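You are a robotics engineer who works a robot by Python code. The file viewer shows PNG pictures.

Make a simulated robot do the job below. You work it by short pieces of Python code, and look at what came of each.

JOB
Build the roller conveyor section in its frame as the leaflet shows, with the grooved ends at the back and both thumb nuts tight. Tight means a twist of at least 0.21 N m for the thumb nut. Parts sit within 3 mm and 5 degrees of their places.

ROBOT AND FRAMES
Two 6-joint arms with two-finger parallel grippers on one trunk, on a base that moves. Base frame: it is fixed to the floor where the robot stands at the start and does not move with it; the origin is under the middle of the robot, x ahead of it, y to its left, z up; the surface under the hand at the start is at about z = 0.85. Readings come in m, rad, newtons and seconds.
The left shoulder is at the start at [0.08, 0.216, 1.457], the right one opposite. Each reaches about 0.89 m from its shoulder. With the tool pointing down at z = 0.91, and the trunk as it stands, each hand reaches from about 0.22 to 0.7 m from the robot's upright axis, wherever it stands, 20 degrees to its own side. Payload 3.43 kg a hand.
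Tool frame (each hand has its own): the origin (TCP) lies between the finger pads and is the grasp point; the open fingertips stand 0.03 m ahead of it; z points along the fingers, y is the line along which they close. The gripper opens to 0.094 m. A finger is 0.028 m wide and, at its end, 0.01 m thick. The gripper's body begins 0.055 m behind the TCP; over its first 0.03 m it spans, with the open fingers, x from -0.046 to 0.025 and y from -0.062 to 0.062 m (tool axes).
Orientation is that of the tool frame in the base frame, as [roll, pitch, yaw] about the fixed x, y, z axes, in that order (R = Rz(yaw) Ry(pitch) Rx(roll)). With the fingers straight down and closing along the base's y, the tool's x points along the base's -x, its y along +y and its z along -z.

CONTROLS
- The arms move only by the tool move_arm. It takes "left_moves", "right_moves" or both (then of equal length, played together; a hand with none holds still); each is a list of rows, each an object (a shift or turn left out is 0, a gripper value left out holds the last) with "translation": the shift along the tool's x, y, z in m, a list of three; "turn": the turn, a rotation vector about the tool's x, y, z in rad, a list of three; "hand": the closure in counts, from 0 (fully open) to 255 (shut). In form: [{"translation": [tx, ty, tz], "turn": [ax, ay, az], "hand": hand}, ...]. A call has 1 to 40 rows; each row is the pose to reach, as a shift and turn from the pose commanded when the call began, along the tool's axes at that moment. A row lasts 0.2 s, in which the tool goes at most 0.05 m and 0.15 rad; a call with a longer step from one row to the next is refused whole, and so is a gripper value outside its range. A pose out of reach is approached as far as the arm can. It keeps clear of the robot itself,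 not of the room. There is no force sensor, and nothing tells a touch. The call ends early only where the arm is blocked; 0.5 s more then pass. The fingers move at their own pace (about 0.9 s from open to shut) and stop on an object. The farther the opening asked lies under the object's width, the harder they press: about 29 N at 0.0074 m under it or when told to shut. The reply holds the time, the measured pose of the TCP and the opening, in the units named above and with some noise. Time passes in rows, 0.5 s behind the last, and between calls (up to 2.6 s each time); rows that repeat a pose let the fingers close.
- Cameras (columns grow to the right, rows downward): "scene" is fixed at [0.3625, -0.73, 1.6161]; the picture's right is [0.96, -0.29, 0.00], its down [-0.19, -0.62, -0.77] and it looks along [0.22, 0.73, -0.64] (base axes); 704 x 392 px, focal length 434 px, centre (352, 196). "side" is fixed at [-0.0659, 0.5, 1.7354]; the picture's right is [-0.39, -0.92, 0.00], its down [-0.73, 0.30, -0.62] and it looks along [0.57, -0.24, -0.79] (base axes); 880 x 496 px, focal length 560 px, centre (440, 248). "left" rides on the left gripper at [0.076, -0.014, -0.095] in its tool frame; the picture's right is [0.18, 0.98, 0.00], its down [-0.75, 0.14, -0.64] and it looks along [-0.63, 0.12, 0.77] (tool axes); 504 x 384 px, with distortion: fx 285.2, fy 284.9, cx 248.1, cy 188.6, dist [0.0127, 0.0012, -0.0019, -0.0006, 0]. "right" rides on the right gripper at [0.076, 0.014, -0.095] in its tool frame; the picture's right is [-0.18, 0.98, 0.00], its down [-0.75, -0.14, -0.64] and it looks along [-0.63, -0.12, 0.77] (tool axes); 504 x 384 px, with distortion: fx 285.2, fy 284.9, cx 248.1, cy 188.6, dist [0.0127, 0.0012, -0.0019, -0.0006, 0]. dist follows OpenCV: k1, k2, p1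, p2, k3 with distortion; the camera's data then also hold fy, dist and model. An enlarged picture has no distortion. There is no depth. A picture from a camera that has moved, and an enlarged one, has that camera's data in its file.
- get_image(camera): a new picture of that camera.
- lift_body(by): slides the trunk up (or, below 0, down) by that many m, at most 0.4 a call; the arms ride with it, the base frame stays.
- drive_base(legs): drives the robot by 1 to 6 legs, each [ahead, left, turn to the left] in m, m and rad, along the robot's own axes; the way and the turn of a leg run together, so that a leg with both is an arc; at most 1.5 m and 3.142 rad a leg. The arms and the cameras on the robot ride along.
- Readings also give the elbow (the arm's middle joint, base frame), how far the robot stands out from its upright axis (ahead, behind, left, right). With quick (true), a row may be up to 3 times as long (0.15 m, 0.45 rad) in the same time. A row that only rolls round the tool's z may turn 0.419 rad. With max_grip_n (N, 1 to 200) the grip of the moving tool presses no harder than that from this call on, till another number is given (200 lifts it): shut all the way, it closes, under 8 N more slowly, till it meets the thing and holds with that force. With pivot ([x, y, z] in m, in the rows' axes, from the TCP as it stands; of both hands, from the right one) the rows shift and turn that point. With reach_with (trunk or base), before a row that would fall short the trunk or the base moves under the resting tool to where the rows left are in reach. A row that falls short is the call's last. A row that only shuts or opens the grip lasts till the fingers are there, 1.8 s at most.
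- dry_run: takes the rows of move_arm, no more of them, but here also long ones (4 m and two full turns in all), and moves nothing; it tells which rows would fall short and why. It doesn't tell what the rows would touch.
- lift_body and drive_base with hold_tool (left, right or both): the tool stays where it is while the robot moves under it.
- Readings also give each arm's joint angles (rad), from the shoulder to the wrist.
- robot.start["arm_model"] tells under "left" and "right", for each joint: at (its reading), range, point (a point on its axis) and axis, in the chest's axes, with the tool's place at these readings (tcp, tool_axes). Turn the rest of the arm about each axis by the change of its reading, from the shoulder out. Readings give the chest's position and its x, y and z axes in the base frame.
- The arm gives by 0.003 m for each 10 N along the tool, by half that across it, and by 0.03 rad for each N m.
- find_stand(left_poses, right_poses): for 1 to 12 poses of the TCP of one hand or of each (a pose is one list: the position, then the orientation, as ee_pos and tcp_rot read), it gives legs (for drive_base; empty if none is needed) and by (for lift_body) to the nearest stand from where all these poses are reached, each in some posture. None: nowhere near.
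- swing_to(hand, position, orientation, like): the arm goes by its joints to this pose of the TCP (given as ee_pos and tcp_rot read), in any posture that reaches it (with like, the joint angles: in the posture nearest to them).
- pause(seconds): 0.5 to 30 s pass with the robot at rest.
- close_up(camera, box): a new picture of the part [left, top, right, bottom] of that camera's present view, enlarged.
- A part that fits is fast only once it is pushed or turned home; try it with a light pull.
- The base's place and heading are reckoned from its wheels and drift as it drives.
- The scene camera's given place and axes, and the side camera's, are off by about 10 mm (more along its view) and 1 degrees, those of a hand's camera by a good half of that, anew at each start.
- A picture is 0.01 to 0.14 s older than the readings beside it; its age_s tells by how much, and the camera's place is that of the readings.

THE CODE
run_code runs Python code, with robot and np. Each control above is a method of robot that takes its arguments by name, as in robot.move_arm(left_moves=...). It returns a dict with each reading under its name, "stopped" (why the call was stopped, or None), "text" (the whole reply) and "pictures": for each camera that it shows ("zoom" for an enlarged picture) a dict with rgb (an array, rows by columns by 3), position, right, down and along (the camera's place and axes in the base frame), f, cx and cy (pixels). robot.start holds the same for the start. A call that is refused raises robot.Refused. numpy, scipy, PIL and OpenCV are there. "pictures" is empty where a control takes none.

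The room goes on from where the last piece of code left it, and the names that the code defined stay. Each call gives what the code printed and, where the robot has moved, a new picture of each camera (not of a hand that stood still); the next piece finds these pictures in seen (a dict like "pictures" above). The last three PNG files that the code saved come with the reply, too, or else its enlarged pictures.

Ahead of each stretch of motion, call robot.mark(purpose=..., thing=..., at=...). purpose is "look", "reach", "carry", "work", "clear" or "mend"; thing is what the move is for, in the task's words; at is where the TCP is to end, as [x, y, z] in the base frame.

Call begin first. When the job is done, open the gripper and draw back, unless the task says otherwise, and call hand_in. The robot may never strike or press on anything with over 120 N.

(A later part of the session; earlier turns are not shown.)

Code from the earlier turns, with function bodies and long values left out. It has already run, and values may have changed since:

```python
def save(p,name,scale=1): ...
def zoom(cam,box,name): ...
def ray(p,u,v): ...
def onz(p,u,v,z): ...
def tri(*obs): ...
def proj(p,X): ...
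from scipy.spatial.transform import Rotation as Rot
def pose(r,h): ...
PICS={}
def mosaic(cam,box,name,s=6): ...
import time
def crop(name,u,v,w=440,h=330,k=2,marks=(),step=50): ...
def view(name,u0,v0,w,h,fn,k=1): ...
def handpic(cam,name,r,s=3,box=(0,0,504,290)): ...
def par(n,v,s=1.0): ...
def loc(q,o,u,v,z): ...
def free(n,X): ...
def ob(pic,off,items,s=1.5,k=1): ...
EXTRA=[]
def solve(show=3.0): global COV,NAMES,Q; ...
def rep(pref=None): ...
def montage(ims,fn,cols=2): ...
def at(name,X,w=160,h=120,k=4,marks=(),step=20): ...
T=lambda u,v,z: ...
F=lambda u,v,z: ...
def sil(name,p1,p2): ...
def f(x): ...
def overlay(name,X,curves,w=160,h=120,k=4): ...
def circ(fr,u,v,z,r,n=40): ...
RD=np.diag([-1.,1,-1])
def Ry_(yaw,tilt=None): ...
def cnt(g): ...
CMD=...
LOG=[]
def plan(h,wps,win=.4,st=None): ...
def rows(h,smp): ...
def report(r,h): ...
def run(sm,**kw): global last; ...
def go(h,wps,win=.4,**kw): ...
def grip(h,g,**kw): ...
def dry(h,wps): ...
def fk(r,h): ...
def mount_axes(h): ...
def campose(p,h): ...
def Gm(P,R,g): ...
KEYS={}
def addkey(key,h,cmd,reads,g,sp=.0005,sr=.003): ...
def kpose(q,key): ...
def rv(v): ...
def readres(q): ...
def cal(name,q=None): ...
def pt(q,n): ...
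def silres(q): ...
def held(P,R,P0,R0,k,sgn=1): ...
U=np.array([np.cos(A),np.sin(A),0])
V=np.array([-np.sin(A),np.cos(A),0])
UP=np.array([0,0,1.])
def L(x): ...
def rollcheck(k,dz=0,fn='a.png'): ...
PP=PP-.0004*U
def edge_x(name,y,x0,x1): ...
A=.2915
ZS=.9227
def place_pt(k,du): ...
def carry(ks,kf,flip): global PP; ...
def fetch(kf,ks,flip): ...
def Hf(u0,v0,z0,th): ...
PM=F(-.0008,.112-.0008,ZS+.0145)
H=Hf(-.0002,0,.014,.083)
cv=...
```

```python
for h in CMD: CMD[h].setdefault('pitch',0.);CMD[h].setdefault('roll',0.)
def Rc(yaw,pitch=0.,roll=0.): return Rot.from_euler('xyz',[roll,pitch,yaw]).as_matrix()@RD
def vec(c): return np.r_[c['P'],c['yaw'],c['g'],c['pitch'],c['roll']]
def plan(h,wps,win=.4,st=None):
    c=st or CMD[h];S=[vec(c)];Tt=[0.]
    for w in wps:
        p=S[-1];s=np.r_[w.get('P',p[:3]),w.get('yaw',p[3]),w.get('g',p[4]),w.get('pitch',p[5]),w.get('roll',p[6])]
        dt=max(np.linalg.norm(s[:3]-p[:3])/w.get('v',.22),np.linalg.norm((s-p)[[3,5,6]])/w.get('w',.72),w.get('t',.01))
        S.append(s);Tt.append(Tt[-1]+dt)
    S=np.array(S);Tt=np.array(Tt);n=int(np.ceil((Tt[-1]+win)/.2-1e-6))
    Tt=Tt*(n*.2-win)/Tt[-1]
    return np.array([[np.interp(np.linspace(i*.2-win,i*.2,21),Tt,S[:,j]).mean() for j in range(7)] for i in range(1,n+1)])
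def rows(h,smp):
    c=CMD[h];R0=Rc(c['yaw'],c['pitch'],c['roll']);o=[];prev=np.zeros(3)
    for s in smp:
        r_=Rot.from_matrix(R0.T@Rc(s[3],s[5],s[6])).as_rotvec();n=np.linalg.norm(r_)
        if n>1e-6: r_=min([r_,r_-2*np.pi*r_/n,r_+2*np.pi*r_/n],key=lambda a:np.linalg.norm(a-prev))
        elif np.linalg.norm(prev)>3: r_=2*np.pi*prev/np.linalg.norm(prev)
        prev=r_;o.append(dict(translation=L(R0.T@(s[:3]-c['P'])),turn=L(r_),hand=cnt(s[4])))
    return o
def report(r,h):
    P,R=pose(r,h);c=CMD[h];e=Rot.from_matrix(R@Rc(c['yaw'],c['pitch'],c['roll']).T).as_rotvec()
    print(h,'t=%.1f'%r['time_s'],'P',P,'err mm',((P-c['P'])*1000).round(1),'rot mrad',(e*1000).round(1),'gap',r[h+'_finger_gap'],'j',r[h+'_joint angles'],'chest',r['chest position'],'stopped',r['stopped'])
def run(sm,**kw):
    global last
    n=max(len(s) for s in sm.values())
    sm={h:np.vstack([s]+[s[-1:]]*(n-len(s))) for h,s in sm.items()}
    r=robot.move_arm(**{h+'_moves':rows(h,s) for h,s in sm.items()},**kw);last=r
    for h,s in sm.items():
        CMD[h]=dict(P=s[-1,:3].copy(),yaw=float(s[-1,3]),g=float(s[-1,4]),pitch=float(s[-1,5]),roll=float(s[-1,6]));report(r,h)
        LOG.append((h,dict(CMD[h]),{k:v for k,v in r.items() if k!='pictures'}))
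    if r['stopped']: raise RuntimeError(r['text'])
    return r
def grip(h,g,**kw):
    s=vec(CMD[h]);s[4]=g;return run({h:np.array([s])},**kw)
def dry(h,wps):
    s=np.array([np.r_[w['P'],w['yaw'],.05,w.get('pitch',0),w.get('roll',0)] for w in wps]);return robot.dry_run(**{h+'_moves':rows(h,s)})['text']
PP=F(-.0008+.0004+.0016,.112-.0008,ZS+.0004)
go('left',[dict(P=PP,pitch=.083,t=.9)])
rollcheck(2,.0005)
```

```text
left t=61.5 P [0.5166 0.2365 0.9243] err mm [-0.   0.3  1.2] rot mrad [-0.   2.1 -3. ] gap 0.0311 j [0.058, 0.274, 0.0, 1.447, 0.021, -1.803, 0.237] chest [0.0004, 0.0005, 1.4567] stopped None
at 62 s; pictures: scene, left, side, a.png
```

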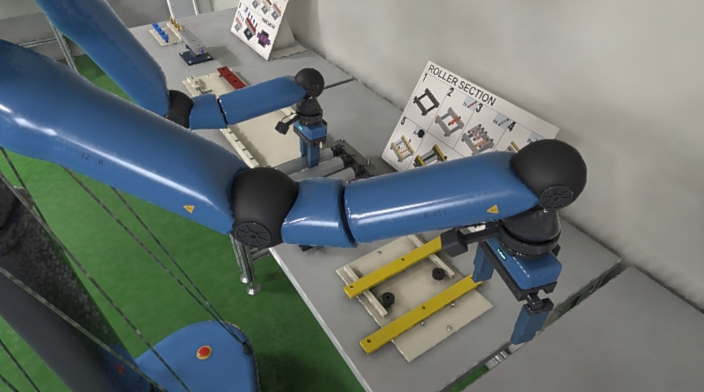

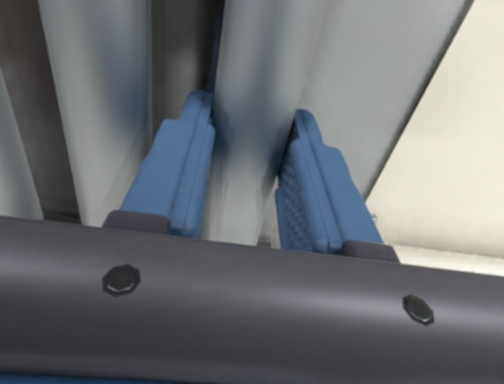

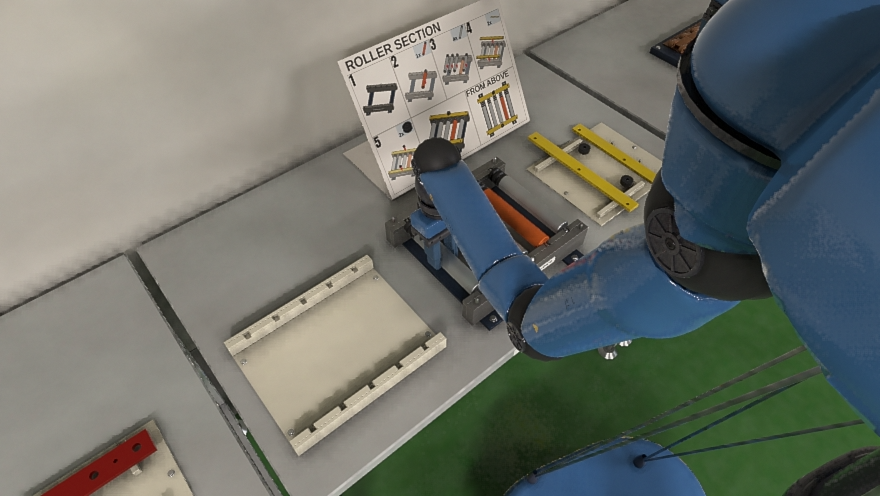

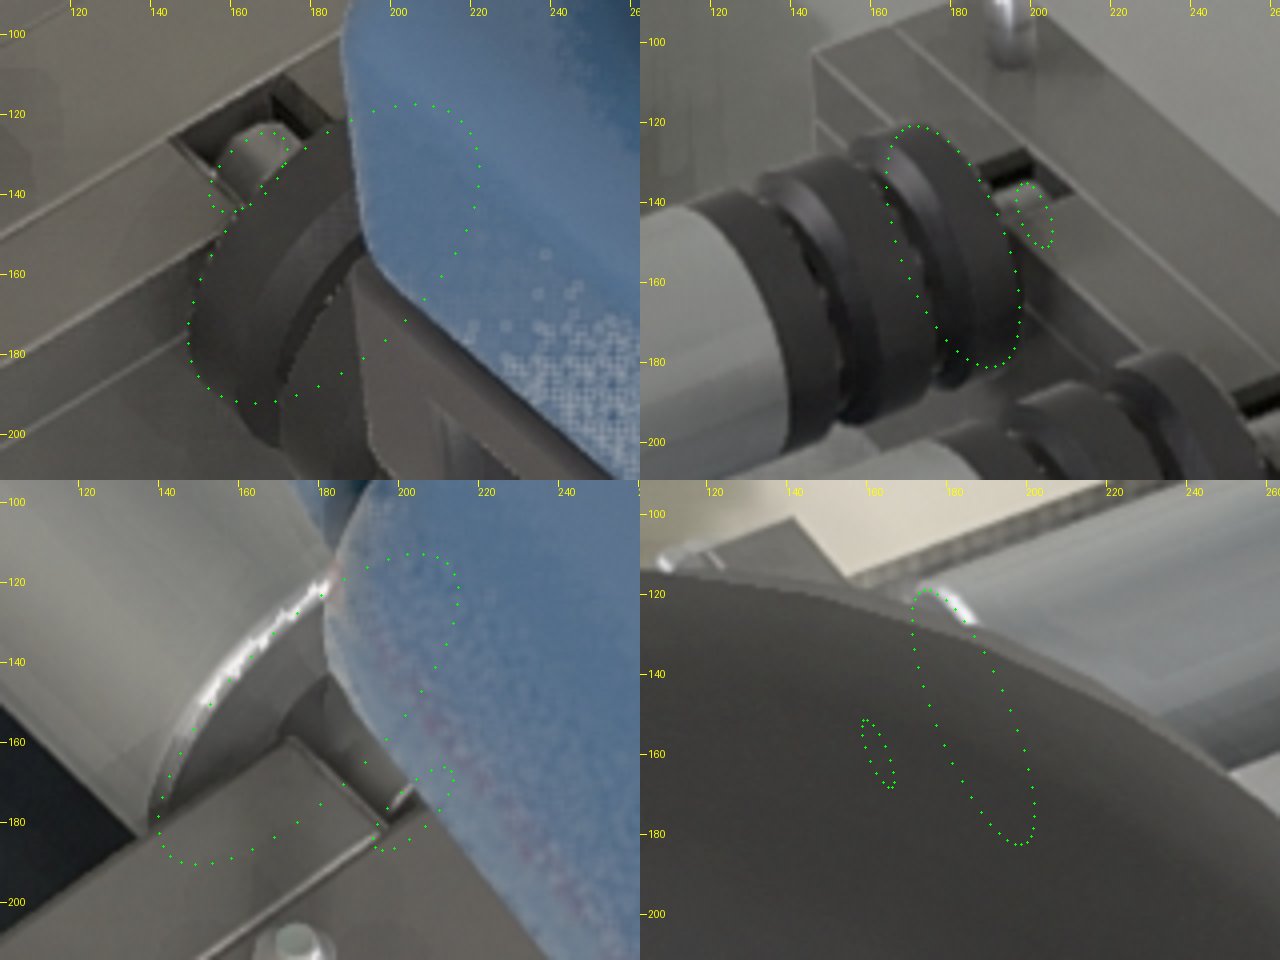

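```python
SD=cal(dict(robot.start['pictures']['side'],cam='side'));SC=cal(dict(robot.start['pictures']['scene'],cam='scene'))
def toF(X):
    d=X-F(0,0,0);return np.array([d@U,d@V,X[2]])
for n,a,b in [('leaf TL',(336.5,62),(428.5,60.5)),('leaf BL',(392,198),(381.5,157.5)),('leg',(608,352),(252,291)),('leg2',(622,343),(243,279))]:
    X,e=tri((SD,*a),(SC,*b));print(n,X,toF(X),e)
print('leaf BR',toF(onz(SD,529,121,.85)))
for z in (.15,.25): print('base rim',[onz(SC,*a,z)[:2].round(2) for a in((140,357),(175,331),(215,321),(245,332),(256,360))],[onz(SD,*a,z)[:2].round(2) for a in((510,488),(560,452),(610,437),(660,447),(700,485))])
print('table edge',onz(SD,400,443,.85),onz(SC,340,350,.85))
B=lambda i,u,v,z:loc(Q,'B%d'%i,u,v,z)
rep(('B','N','P'))
def P6(P,yaw): return L(P)+L(Rot.from_matrix(Rc(yaw)).as_euler('xyz'))
poses=[P6(B(1,.028,-.005,.897),A),P6(B(2,.028,-.005,.885),A),P6(F(.116,-.028,.942),A-np.pi/2),P6(F(-.116,.028,.942),A+np.pi/2),P6([Q['N1x'],Q['N1y'],.888],A),P6(F(.1213,0,.99),A)]
r=robot.find_stand(right_poses=poses);print(r['text'])
# hole and pin sizes
montage([at('S0',B(1,0,0,Q['B1z']),60,50,8),at('S0',B(1,-.135,0,Q['B1z']),60,50,8),at('C0',B(2,0,0,Q['B2z']),60,50,8),at('C0',B(2,-.135,0,Q['B2z']),60,50,8),at('S0',F(-.1213,-.135,.915),60,50,8),at('S0',F(-.1213,0,.919),75,62,6.4)],'a.png',3)
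for n,X in (('S0',B(1,0,0,Q['B1z'])),('S0',B(1,-.135,0,Q['B1z'])),('C0',B(2,0,0,Q['B2z'])),('C0',B(2,-.135,0,Q['B2z'])),('S0',F(-.1213,-.135,.915)),('S0',F(-.1213,0,.919))):
    c=cal(n);print(n,c['f']/((X-c['position'])@c['along'])/1000)
```

```text
leaf TL [0.8769 0.3046 1.1135] [0.3659 0.0733 1.1135] [0.0003, 0.0003]
leaf BL [0.7347 0.2593 0.8538] [0.2167 0.0707 0.8538] [0.002, 0.002]
leg [ 0.293  -0.0241  0.7331] [-0.2878 -0.074   0.7331] [0.0079, 0.0079]
leg2 [ 0.2797 -0.0294  0.7903] [-0.3021 -0.0753  0.7903] [0.0091, 0.0091]
leaf BR [ 0.2175 -0.3482  0.85  ]
base rim [array([-0.17,  0.27]), array([-0.05,  0.35]), array([0.1 , 0.35]), array([0.21, 0.27]), array([0.24, 0.14])] [array([0.25, 0.14]), array([ 0.28, -0.03]), array([ 0.26, -0.18]), array([ 0.18, -0.3 ]), array([ 0.06, -0.33])]
base rim [array([-0.13,  0.21]), array([-0.02,  0.28]), array([0.12, 0.28]), array([0.22, 0.2 ]), array([0.24, 0.08])] [array([0.23, 0.17]), array([0.26, 0.  ]), array([ 0.24, -0.14]), array([ 0.17, -0.25]), array([ 0.05, -0.28])]
table edge [0.2358 0.4284 0.85  ] [ 0.4541 -0.3024  0.85  ]
Px 0.6376(0.8); Py -0.2079(0.7); Pa 0.2916(1.4); Pz 0.8533(1.0); PH 0.1094(0.3); PW 0.1294(0.3); B1x 0.6415(0.7); B1y -0.1463(0.6); B1a 0.2898(2.5); B1z 0.8733(1.0); B2x 0.6391(0.8); B2y -0.2679(0.7); B2a 0.2940(2.6); B2z 0.8614(1.1); Bo 0.0087(0.3); Bi 0.0190(0.3); BL 0.1496(0.3); Nz 0.8709(1.0); N1x 0.7022(0.8); N1y -0.2000(0.8); N2x 0.5761(0.8); N2y -0.2298(0.7)
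legs: [[0.225, 0.075, 0.0], [0.0, 0.0, 0.262]]
by: 0.0
S0 2.7123584612653717
S0 2.8607376535241187
C0 2.9681926460123447
C0 3.165389605045834
S0 3.1087794255935775
S0 3.2824991520782665
at 62 s; pictures: scene, side, a.png
```

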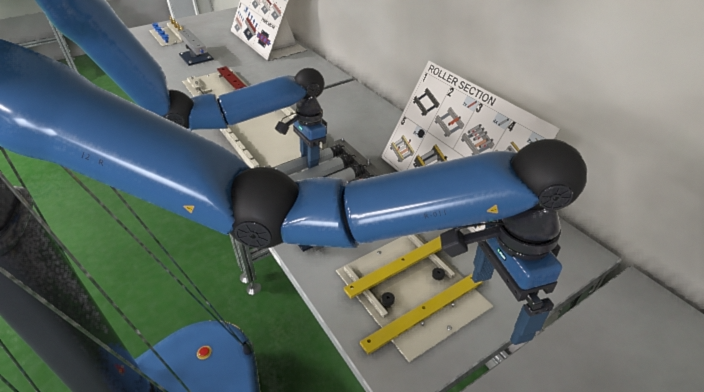

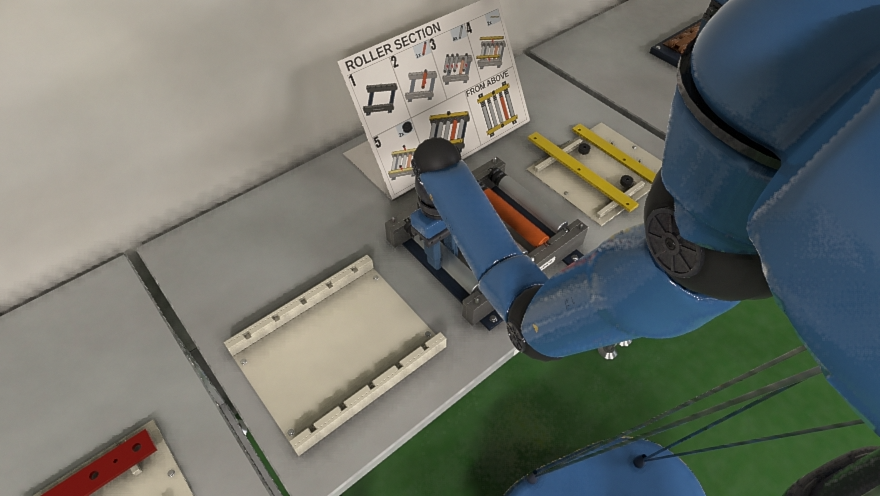

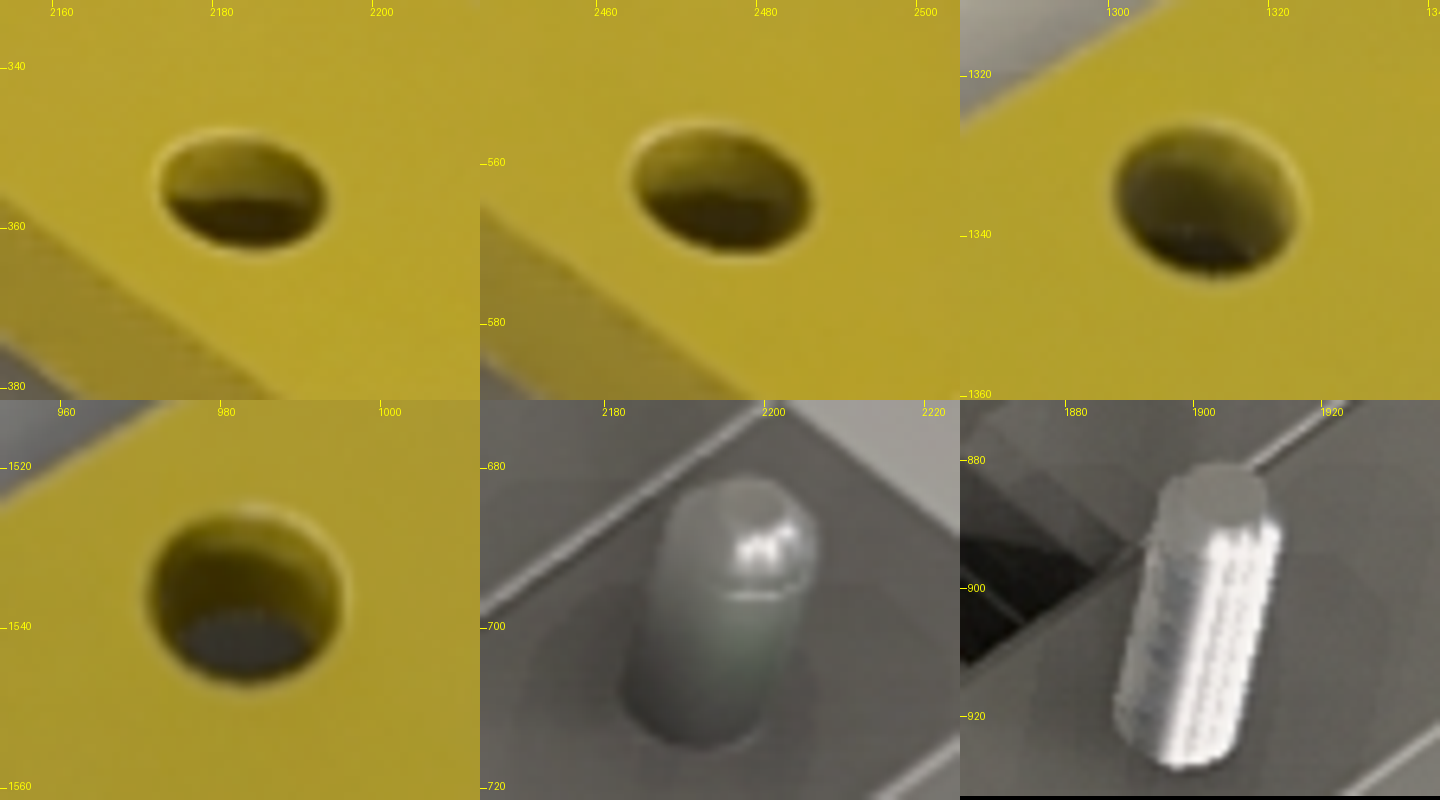

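```python
def pre(P,th,d=(0,0)): return Rot.from_euler('z',-th).as_matrix()@(np.array(P)-[d[0],d[1],0])
N1=np.array([Q['N1x'],Q['N1y'],0]);N2=np.array([Q['N2x'],Q['N2y'],0])
tests={'bar1':[(B(1,.028,-.005,.99),A),(B(1,.028,-.005,.897),A),(F(.116,-.028,1.0),A-np.pi/2),(F(.116,-.028,.942),A-np.pi/2)],
'bar2':[(B(2,.028,-.005,.99),A),(B(2,.028,-.005,.885),A),(F(-.116,.028,1.0),A+np.pi/2),(F(-.116,.028,.942),A+np.pi/2)],
'nuts':[(N1+.885*UP,A),(F(.1213,0,1.0),A),(F(.1213,0,.945),A),(N2+.885*UP,A),(F(-.1213,0,1.0),A),(F(-.1213,0,.945),A)]}
for th in (.55,.65):
    for k,t in tests.items(): print(th,k,dry('right',[dict(P=pre(P,th),yaw=y-th) for P,y in t]))
    sh=Rot.from_euler('z',th).as_matrix()@[.08,-.216,1.457]
    print([round(float(np.linalg.norm(P+.205*UP-sh)),3) for t in tests.values() for P,y in t])
```

```text
0.55 bar1 every row is in reach
0.55 bar2 right hand would fall short: row 3 (row 3: joint 5 at its end (1 is at the shoulder); short by 0.022 m and 0.07 rad; another posture of the arm reaches the last pose; with reach_with the robot looks for a place from which the rows are in reach)
0.55 nuts right hand would fall short: row 5 (row 5: joint 5 at its end (1 is at the shoulder); short by 0.024 m and 0.0 rad; another posture of the arm reaches the last pose; with reach_with the robot looks for a place from which the rows are in reach)
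[0.554, 0.604, 0.614, 0.64, 0.566, 0.621, 0.442, 0.477, 0.64, 0.625, 0.649, 0.546, 0.427, 0.461]
0.65 bar1 every row is in reach
0.65 bar2 right hand would fall short: row 3 (row 3: joint 5 at its end (1 is at the shoulder); short by 0.032 m and 0.105 rad; another posture of the arm reaches the last pose; with reach_with the robot looks for a place from which the rows are in reach)
0.65 nuts right hand would fall short: row 5 (row 5: joint 5 at its end (1 is at the shoulder); short by 0.035 m and 0.0 rad; another posture of the arm reaches the last pose; with reach_with the robot looks for a place from which the rows are in reach)
[0.543, 0.594, 0.595, 0.622, 0.559, 0.615, 0.423, 0.46, 0.631, 0.605, 0.63, 0.54, 0.409, 0.445]
at 62 s; pictures: scene, side
```

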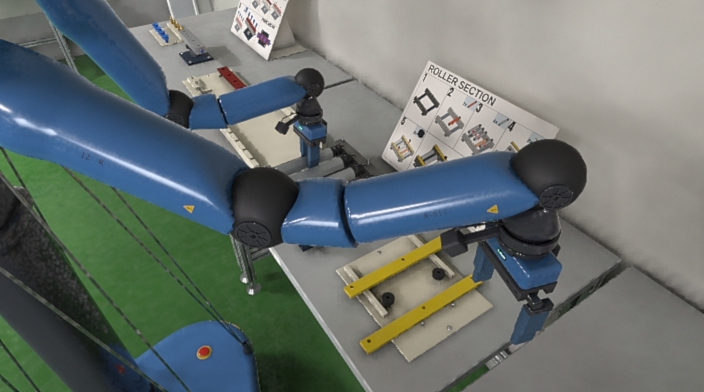

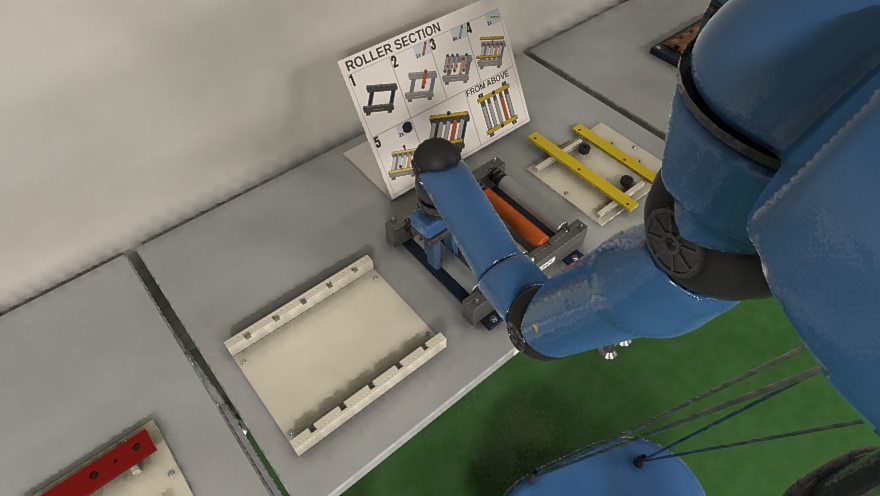

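```python
TH=.55
PL=np.array([.45,.36,.98]);PR=B(1,.028,-.005,.955)
robot.mark(purpose='clear',thing='grey roller',at=L(PL))
grip('left',.044)
sl=plan('left',[dict(P=PP+.035*UP+.002*U,v=.12),dict(P=F(0,.125,.98),pitch=0.),dict(P=PL,g=.06)])
sr=plan('right',[dict(P=pre(PR,TH),yaw=A-TH,g=.046,v=.16)])
run({'left':sl,'right':sr})
c0={h:dict(CMD[h]) for h in CMD};b0=last['robot x, y, heading']
robot.mark(purpose='reach',thing='yellow bar',at=L(PR))
r=robot.drive_base(legs=[[0,0,TH]]);last=r
print(r['text'])
```

```text
left t=62.3 P [0.5174 0.2378 0.9235] err mm [0.8 1.6 0.4] rot mrad [-0.6 -0.2  0.1] gap 0.0443 j [0.058, 0.276, 0.0, 1.443, 0.021, -1.801, 0.236] chest [0.0002, 0.0002, 1.4567] stopped None
left t=65.4 P [0.4495 0.361  0.9822] err mm [-0.5  1.   2.2] rot mrad [-2.5 -0.7 -1.9] gap 0.0606 j [0.377, 0.141, 0.0, 1.813, 0.005, -1.957, -0.086] chest [-0.0, 0.0003, 1.4567] stopped None
right t=65.4 P [ 0.4963 -0.4733  0.9573] err mm [ 0.2 -1.2  2.3] rot mrad [-4.5 -2.9 -4.1] gap 0.046 j [0.553, 0.38, 0.0, 1.389, -0.002, -1.768, -0.291] chest [-0.0, 0.0003, 1.4567] stopped None
time_s: 67.5
left_ee_pos: [0.1919, 0.542, 0.9849]
left_tcp_rot: [-3.14, 0.002, -2.296]
left_finger_gap: 0.0606
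left_joint angles: [0.377, 0.141, 0.0, 1.813, 0.005, -1.957, -0.086]
left_elbow: [0.007, 0.2972, 1.1044]
right_ee_pos: [0.6705, -0.1396, 0.9552]
right_tcp_rot: [-3.138, 0.002, -2.848]
right_finger_gap: 0.046
right_joint angles: [0.552, 0.38, 0.0, 1.393, -0.003, -1.768, -0.29]
right_elbow: [0.3526, -0.14, 1.1354]
trunk travel left (down, up): [-0.788, 0.052]
robot x, y, heading: [0.0006, 0.0025, 0.555]
stands out: [0.548, 0.394, 0.414, 0.525]
chest position: [0.0013, -0.0017, 1.4556]
chest axes: [[0.8498, 0.527, -0.0002], [-0.527, 0.8498, 0.0006], [0.0005, -0.0004, 1.0]]
at 67 s; pictures: scene, right, left, side
```

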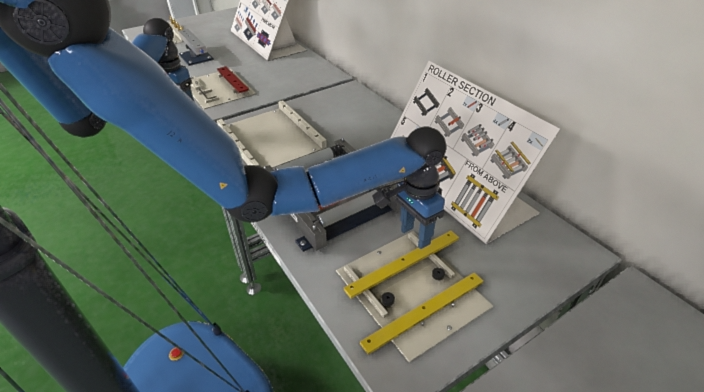

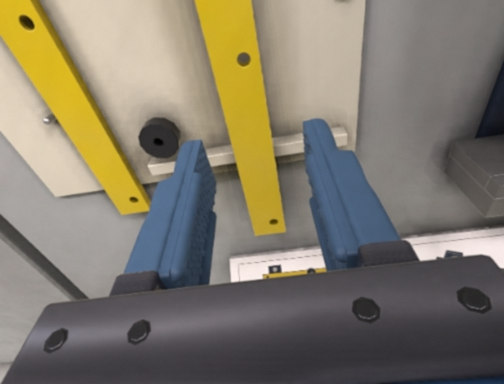

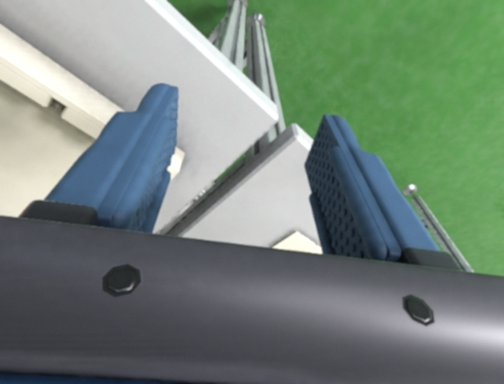

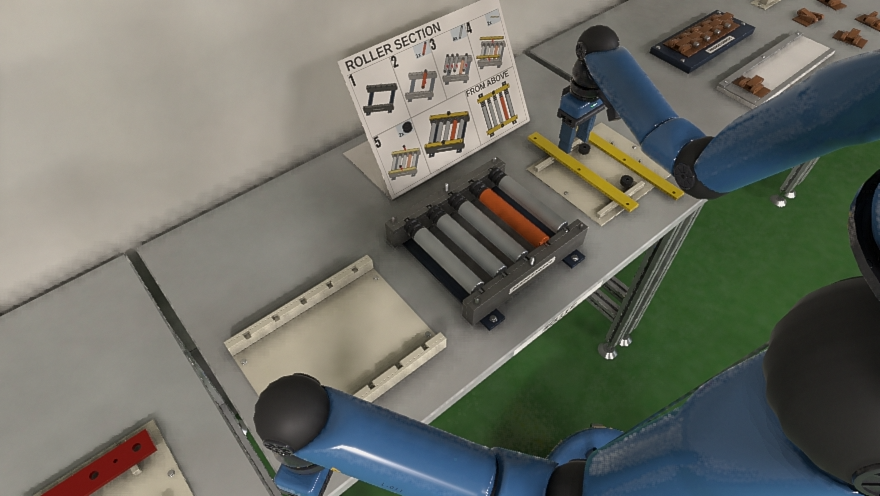

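```python
mosaic('side',[380,85,690,335],'S9');mosaic('scene',[285,185,500,365],'C9');handpic('right','R9',last)
b1=last['robot x, y, heading'];dth=b1[2]-b0[2]
for h in CMD:
    c=c0[h];P=Rot.from_euler('z',dth).as_matrix()@(c['P']-[b0[0],b0[1],0])+[b1[0],b1[1],0]
    CMD[h]=dict(c,P=P,yaw=c['yaw']+dth);report(last,h)
print(campose(PICS['R9'],'right')[0]-CMD['right']['P'])
view('R9',0,0,1512,870,'a.png');view('S9',0,380,1300,1120,'b.png');view('C9',0,0,1290,1080,'c.png')
```

```text
left t=67.5 P [0.1919 0.542  0.9849] err mm [-4.2 -3.6  4.9] rot mrad [ 0.4 -2.5  0.1] gap 0.0606 j [0.377, 0.141, 0.0, 1.813, 0.005, -1.957, -0.086] chest [0.0013, -0.0017, 1.4556] stopped None
right t=67.5 P [ 0.6705 -0.1396  0.9552] err mm [-2.6 -1.8  0.2] rot mrad [-2.9 -3.  -1.9] gap 0.046 j [0.552, 0.38, 0.0, 1.393, -0.003, -1.768, -0.29] chest [0.0013, -0.0017, 1.4556] stopped None
[-0.0017 -0.0012  0.0008]
at 67 s; pictures: a.png, b.png, c.png
```

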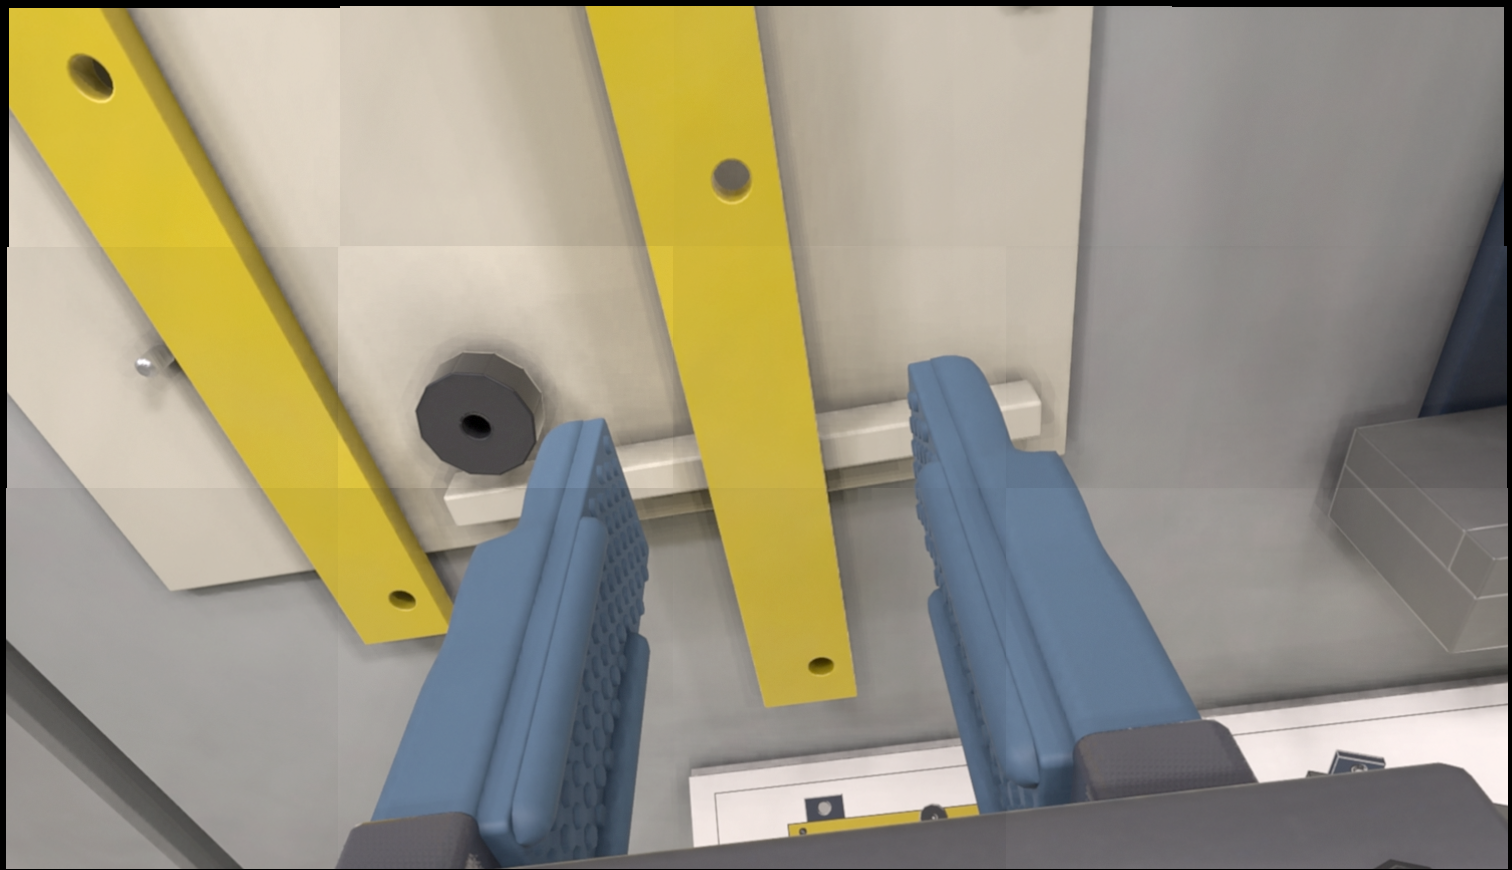

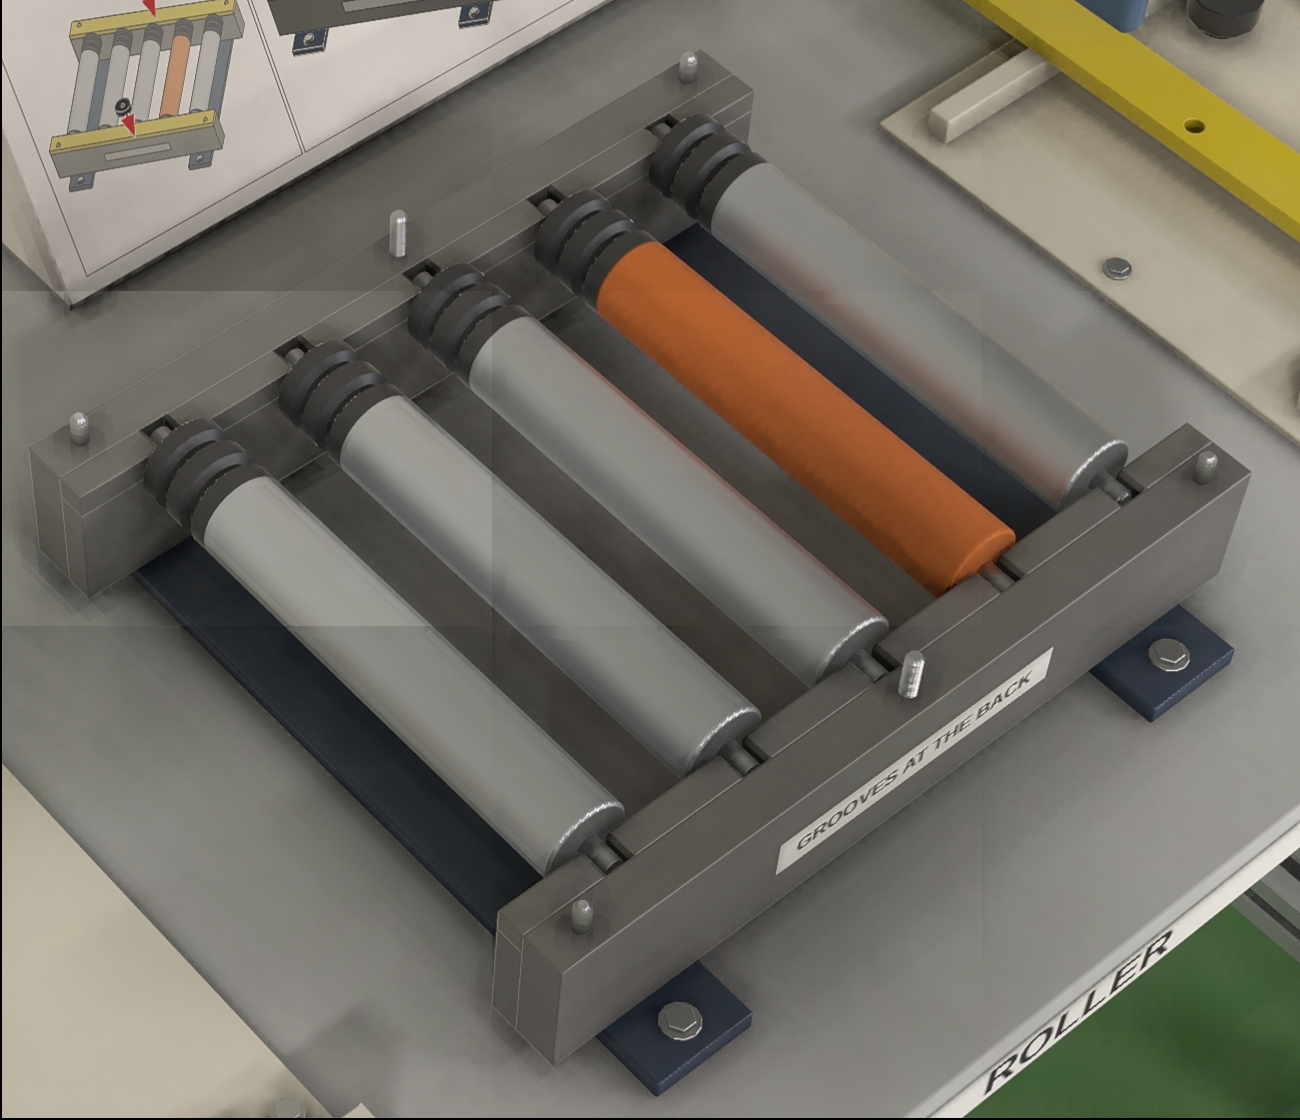

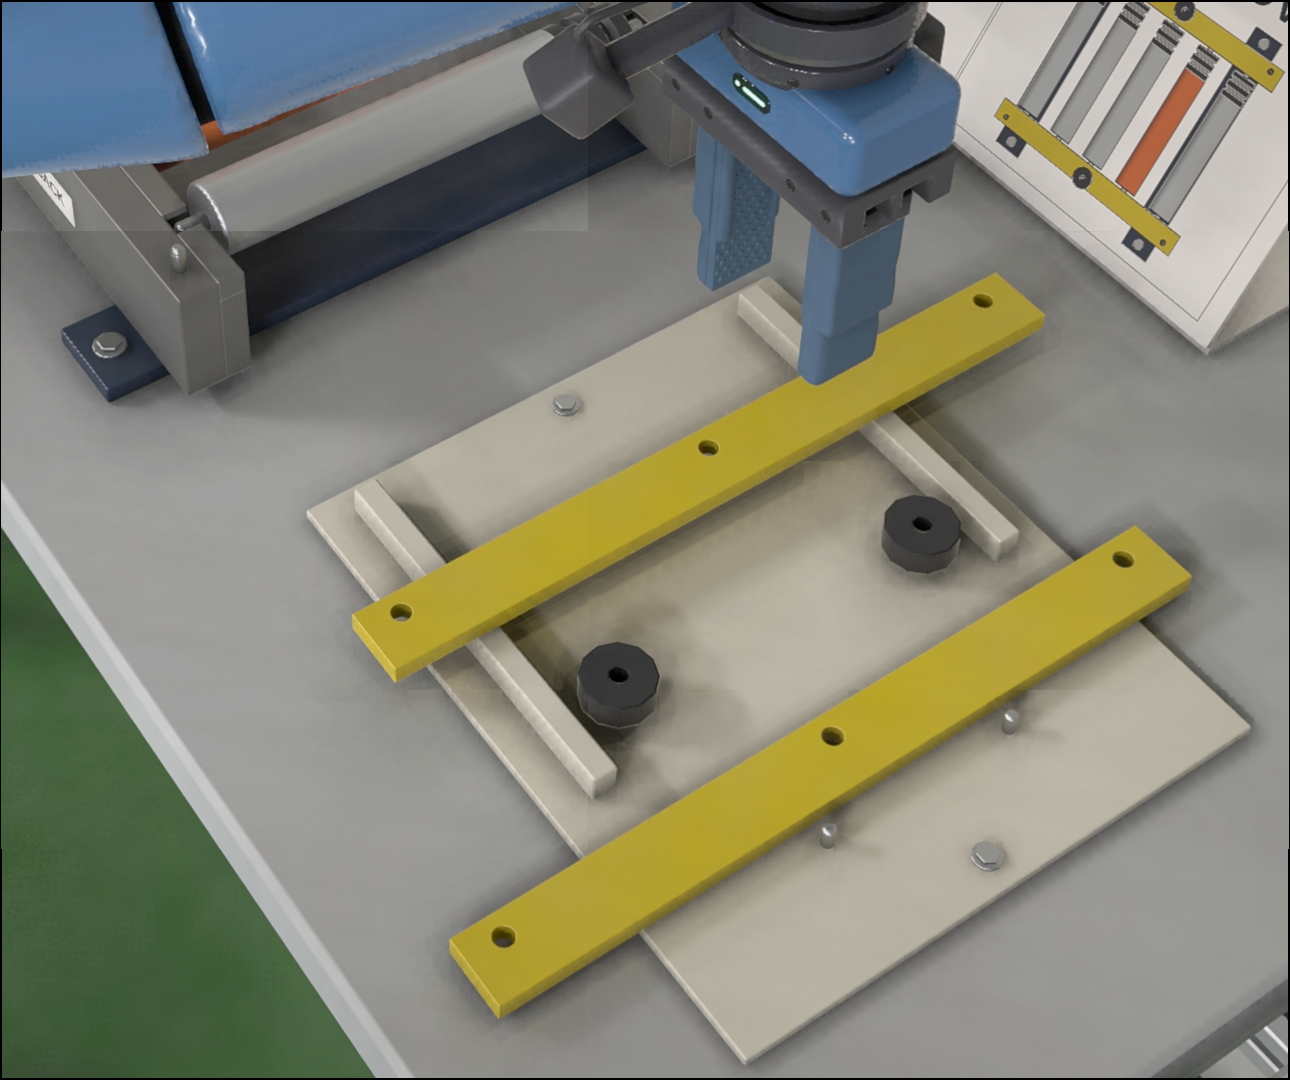

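```python
for a in 'xy': par('w'+a,0,.006)
par('wz',0,.002);par('wa',0,.012)
for a in 'xyz': par('b2'+a,0,.003)
def addkey2(key,cmd,reads,g,sp=.0008,sr=.004):
    KEYS[key]=dict(h='right',P=np.array(cmd['P']),R=Rc(cmd['yaw'],cmd['pitch'],cmd['roll']),reads=reads,g=g,post=True)
    for a in 'xyz': par(key+'_e'+a,0,sp);par(key+'_er'+a,0,sr);Q[key+'_e'+a]=0;Q[key+'_er'+a]=0
W0=np.array([.6,0,0])
def kraw(q,key):
    k=KEYS[key];P=k['P']+[q[key+'_e'+a] for a in 'xyz']
    if k['h']=='right' and not k.get('post'): P=P+[q['rb'+a] for a in 'xyz']
    return P,rv([q[key+'_er'+a] for a in 'xyz'])@k['R']
def c2w(P,q=None):
    q=q or Q;return W0+rv([0,0,q['wa']])@(P-W0)+[q['wx'],q['wy'],q['wz']]
def w2c(P): return W0+rv([0,0,-Q['wa']])@(P-W0-[Q['wx'],Q['wy'],Q['wz']])
def kpose(q,key):
    P,R=kraw(q,key)
    return (c2w(P,q),rv([0,0,q['wa']])@R) if KEYS[key].get('post') else (P,R)
def readres(q):
    o=[]
    for key,k in KEYS.items():
        P,R=kraw(q,key);b=np.array([q[('b2' if k.get('post') else k['h']+'_rb')+a] for a in 'xyz'])
        for Pr,Rr in k['reads']:
            D=Rr@R.T
            o+=[(Pr-P-b)/.0007,np.array([D[2,1]-D[1,2],D[0,2]-D[2,0],D[1,0]-D[0,1]])/2/.0012]
    return np.concatenate(o)
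EXTRA[0]=readres
for n in ('wx','wy','wz','wa'): Q[n]=0
addkey2('r9',CMD['right'],[pose(last,'right'),campose(PICS['R9'],'right')],.046);PICS['R9']['key']='r9'
ob('R9',(0,0),{('B1','h',0):(731,181),('B1','h',1):(821,666),('B1','c',1,1):(857,696),('B1','c',1,-1):(766,708),('B2','h',0):(91,78),('B2','h',1):(402,600),('B2','c',1,-1):(366,644),('N1',):(475,426),('P',1,-1):(171,590),('P',1,1):(1065,455),('X','pg1'):(143,367),('F','Ho',1,-1):(1453,653),('F','Hs',1,-1):(1476,597),('G','r9',1,-1):(604,419),('G','r9',1,1):(908,365),('G','r9',-1,-1):(649,550)})
ob('C9',(0,0),{('B1','h',1):(982,301),('B1','c',1,1):(996,273),('B1','c',1,-1):(1045,316),('B2','h',1):(1123,559),('B2','c',1,1):(1136,526),('B2','c',1,-1):(1191,576),('F','Ho',-1,-1):(179,296),('F','Hi',-1,-1):(243,267),('F','pin',-1,-1,1):(177,246),('G','r9',1,1):(713,290),('G','r9',-1,1):(770,263)})
ob('S9',(0,380),{('F','Ho',1,1):(30,446),('F','Hs',1,1):(61,477),('F','Hi',1,1):(80,498),('F','Ho',-1,1):(562,973),('F','Hs',-1,1):(523,935),('F','pin',1,1,0):(80,439),('F','pin',1,1,1):(78,416)})
t0=time.time();solve();rep(('w','b2','r9','right','F','B','N'));print(time.time()-t0)
P,R=kpose(Q,'r9')
montage([at('S9',P+[0,0,-.02],200,150,4,Gm(P,R,.046)),at('C9',P+[0,0,-.02],240,180,3.33,Gm(P,R,.046))],'a.png')
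```

```text
res ('S3', ('F', 'pin', -1, 1, 0)) [0.2 3.4]
  res ('S3', ('F', 'Hi', -1, 1)) [ 1.7 -3. ]
  res ('R9', ('F', 'Hs', 1, -1)) [ 3.1 -0.2]
  res ('C9', ('F', 'Ho', -1, -1)) [0.3 3.5]
  res ('C9', ('F', 'Hi', -1, -1)) [-0.2  3.4]
rms 0.6209041782223816
right_tx -0.0041(0.3); right_rx 0.0043(2.1); right_ty -0.0035(0.5); right_ry 0.0033(1.9); right_tz 0.0045(0.7); right_rz 0.0089(1.6); Fx 0.5474(0.4); Fy 0.1296(0.4); Fa 0.2919(1.2); Fz 0.9100(0.9); FHo 0.1294(0.3); FHs 0.1120(0.2); FHi 0.1020(0.3); FW 0.1494(0.2); Fp 0.0560(0.1); Fm 0.0054(0.2); FHp 0.1213(0.2); FWp 0.1348(0.2); Fstud 0.0180(0.5); Fpin 0.0114(0.4); B1x 0.6418(0.6); B1y -0.1464(0.6); B1a 0.2919(1.8); B1z 0.8733(0.9); B2x 0.6397(0.7); B2y -0.2681(0.7); B2a 0.2945(1.8); B2z 0.8612(1.0); Bo 0.0087(0.3); Bi 0.0188(0.2); BL 0.1496(0.2); Nz 0.8710(1.0); N1x 0.7025(0.7); N1y -0.2002(0.7); N2x 0.5765(0.8); N2y -0.2299(0.7); right_rbx -0.0006(0.7); right_rby 0.0003(0.7); right_rbz 0.0002(0.7); wx -0.0033(1.0); wy 0.0001(1.0); wz 0.0004(0.9); wa 0.0065(2.6); b2x -0.0019(0.9); b2y -0.0014(0.9); b2z 0.0004(0.9); r9_ex -0.0002(0.8); r9_erx -0.0022(0.9); r9_ey -0.0001(0.8); r9_ery -0.0040(1.0); r9_ez 0.0001(0.7); r9_erz -0.0013(0.9)
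15.065597295761108
at 67 s; pictures: a.png
```

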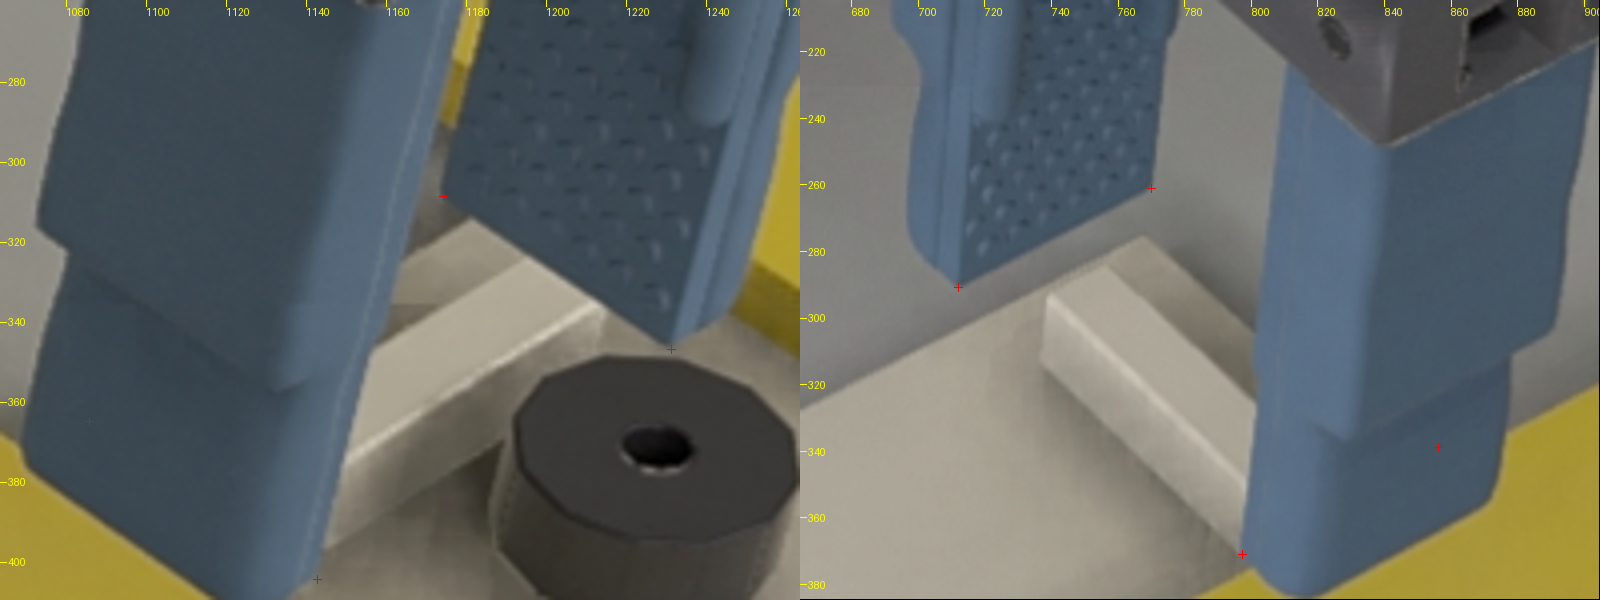

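```python
A=Q['Fa'];U=np.array([np.cos(A),np.sin(A),0]);V=np.array([-np.sin(A),np.cos(A),0])
def W(wps):
    o=[]
    for w in wps:
        w=dict(w)
        if 'P' in w: w['P']=w2c(np.array(w['P'],float))
        if 'yaw' in w: w['yaw']-=Q['wa']
        o.append(w)
    return o
def goW(wps,win=.4,**kw): return go('right',W(wps),win,**kw)
VO=(Q['Bo']-Q['Bi'])/2
PG=B(1,.028,VO,Q['B1z']-.005+.03)
robot.mark(purpose='reach',thing='yellow bar',at=L(PG))
goW([dict(P=PG+.025*UP,yaw=Q['B1a'],v=.12),dict(P=PG,v=.06)])
grip('right',.016)
handpic('right','R10',last);addkey2('r10',CMD['right'],[pose(last,'right'),campose(PICS['R10'],'right')],last['right_finger_gap']);PICS['R10']['key']='r10'
view('R10',0,0,1512,870,'a.png')
P,R=kpose(Q,'r10');mosaic('scene',[390,205,470,275],'C10');mosaic('side',[535,110,625,185],'S10')
montage([at('S10',P+[0,0,-.02],200,150,4,Gm(P,R,last['right_finger_gap'])),at('C10',P+[0,0,-.02],200,150,4,Gm(P,R,last['right_finger_gap']))],'b.png')
print(proj(cal('R10'),B(1,0,0,Q['B1z'])))
```

```text
right t=69.0 P [ 0.6698 -0.1461  0.8989] err mm [-2.6 -2.3  1.1] rot mrad [-3.4 -1.   0.2] gap 0.046 j [0.564, 0.384, 0.0, 1.208, -0.003, -1.587, -0.295] chest [0.0014, 0.0003, 1.4572] stopped None
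right t=69.8 P [ 0.6693 -0.1471  0.8981] err mm [-3.1 -3.3  0.3] rot mrad [-3.4 -1.   0.2] gap 0.0275 j [0.564, 0.38, 0.0, 1.21, -0.003, -1.588, -0.293] chest [0.0013, 0.0003, 1.4572] stopped None
[769.7994 311.6554]
at 70 s; pictures: scene, right, side, a.png, b.png
```

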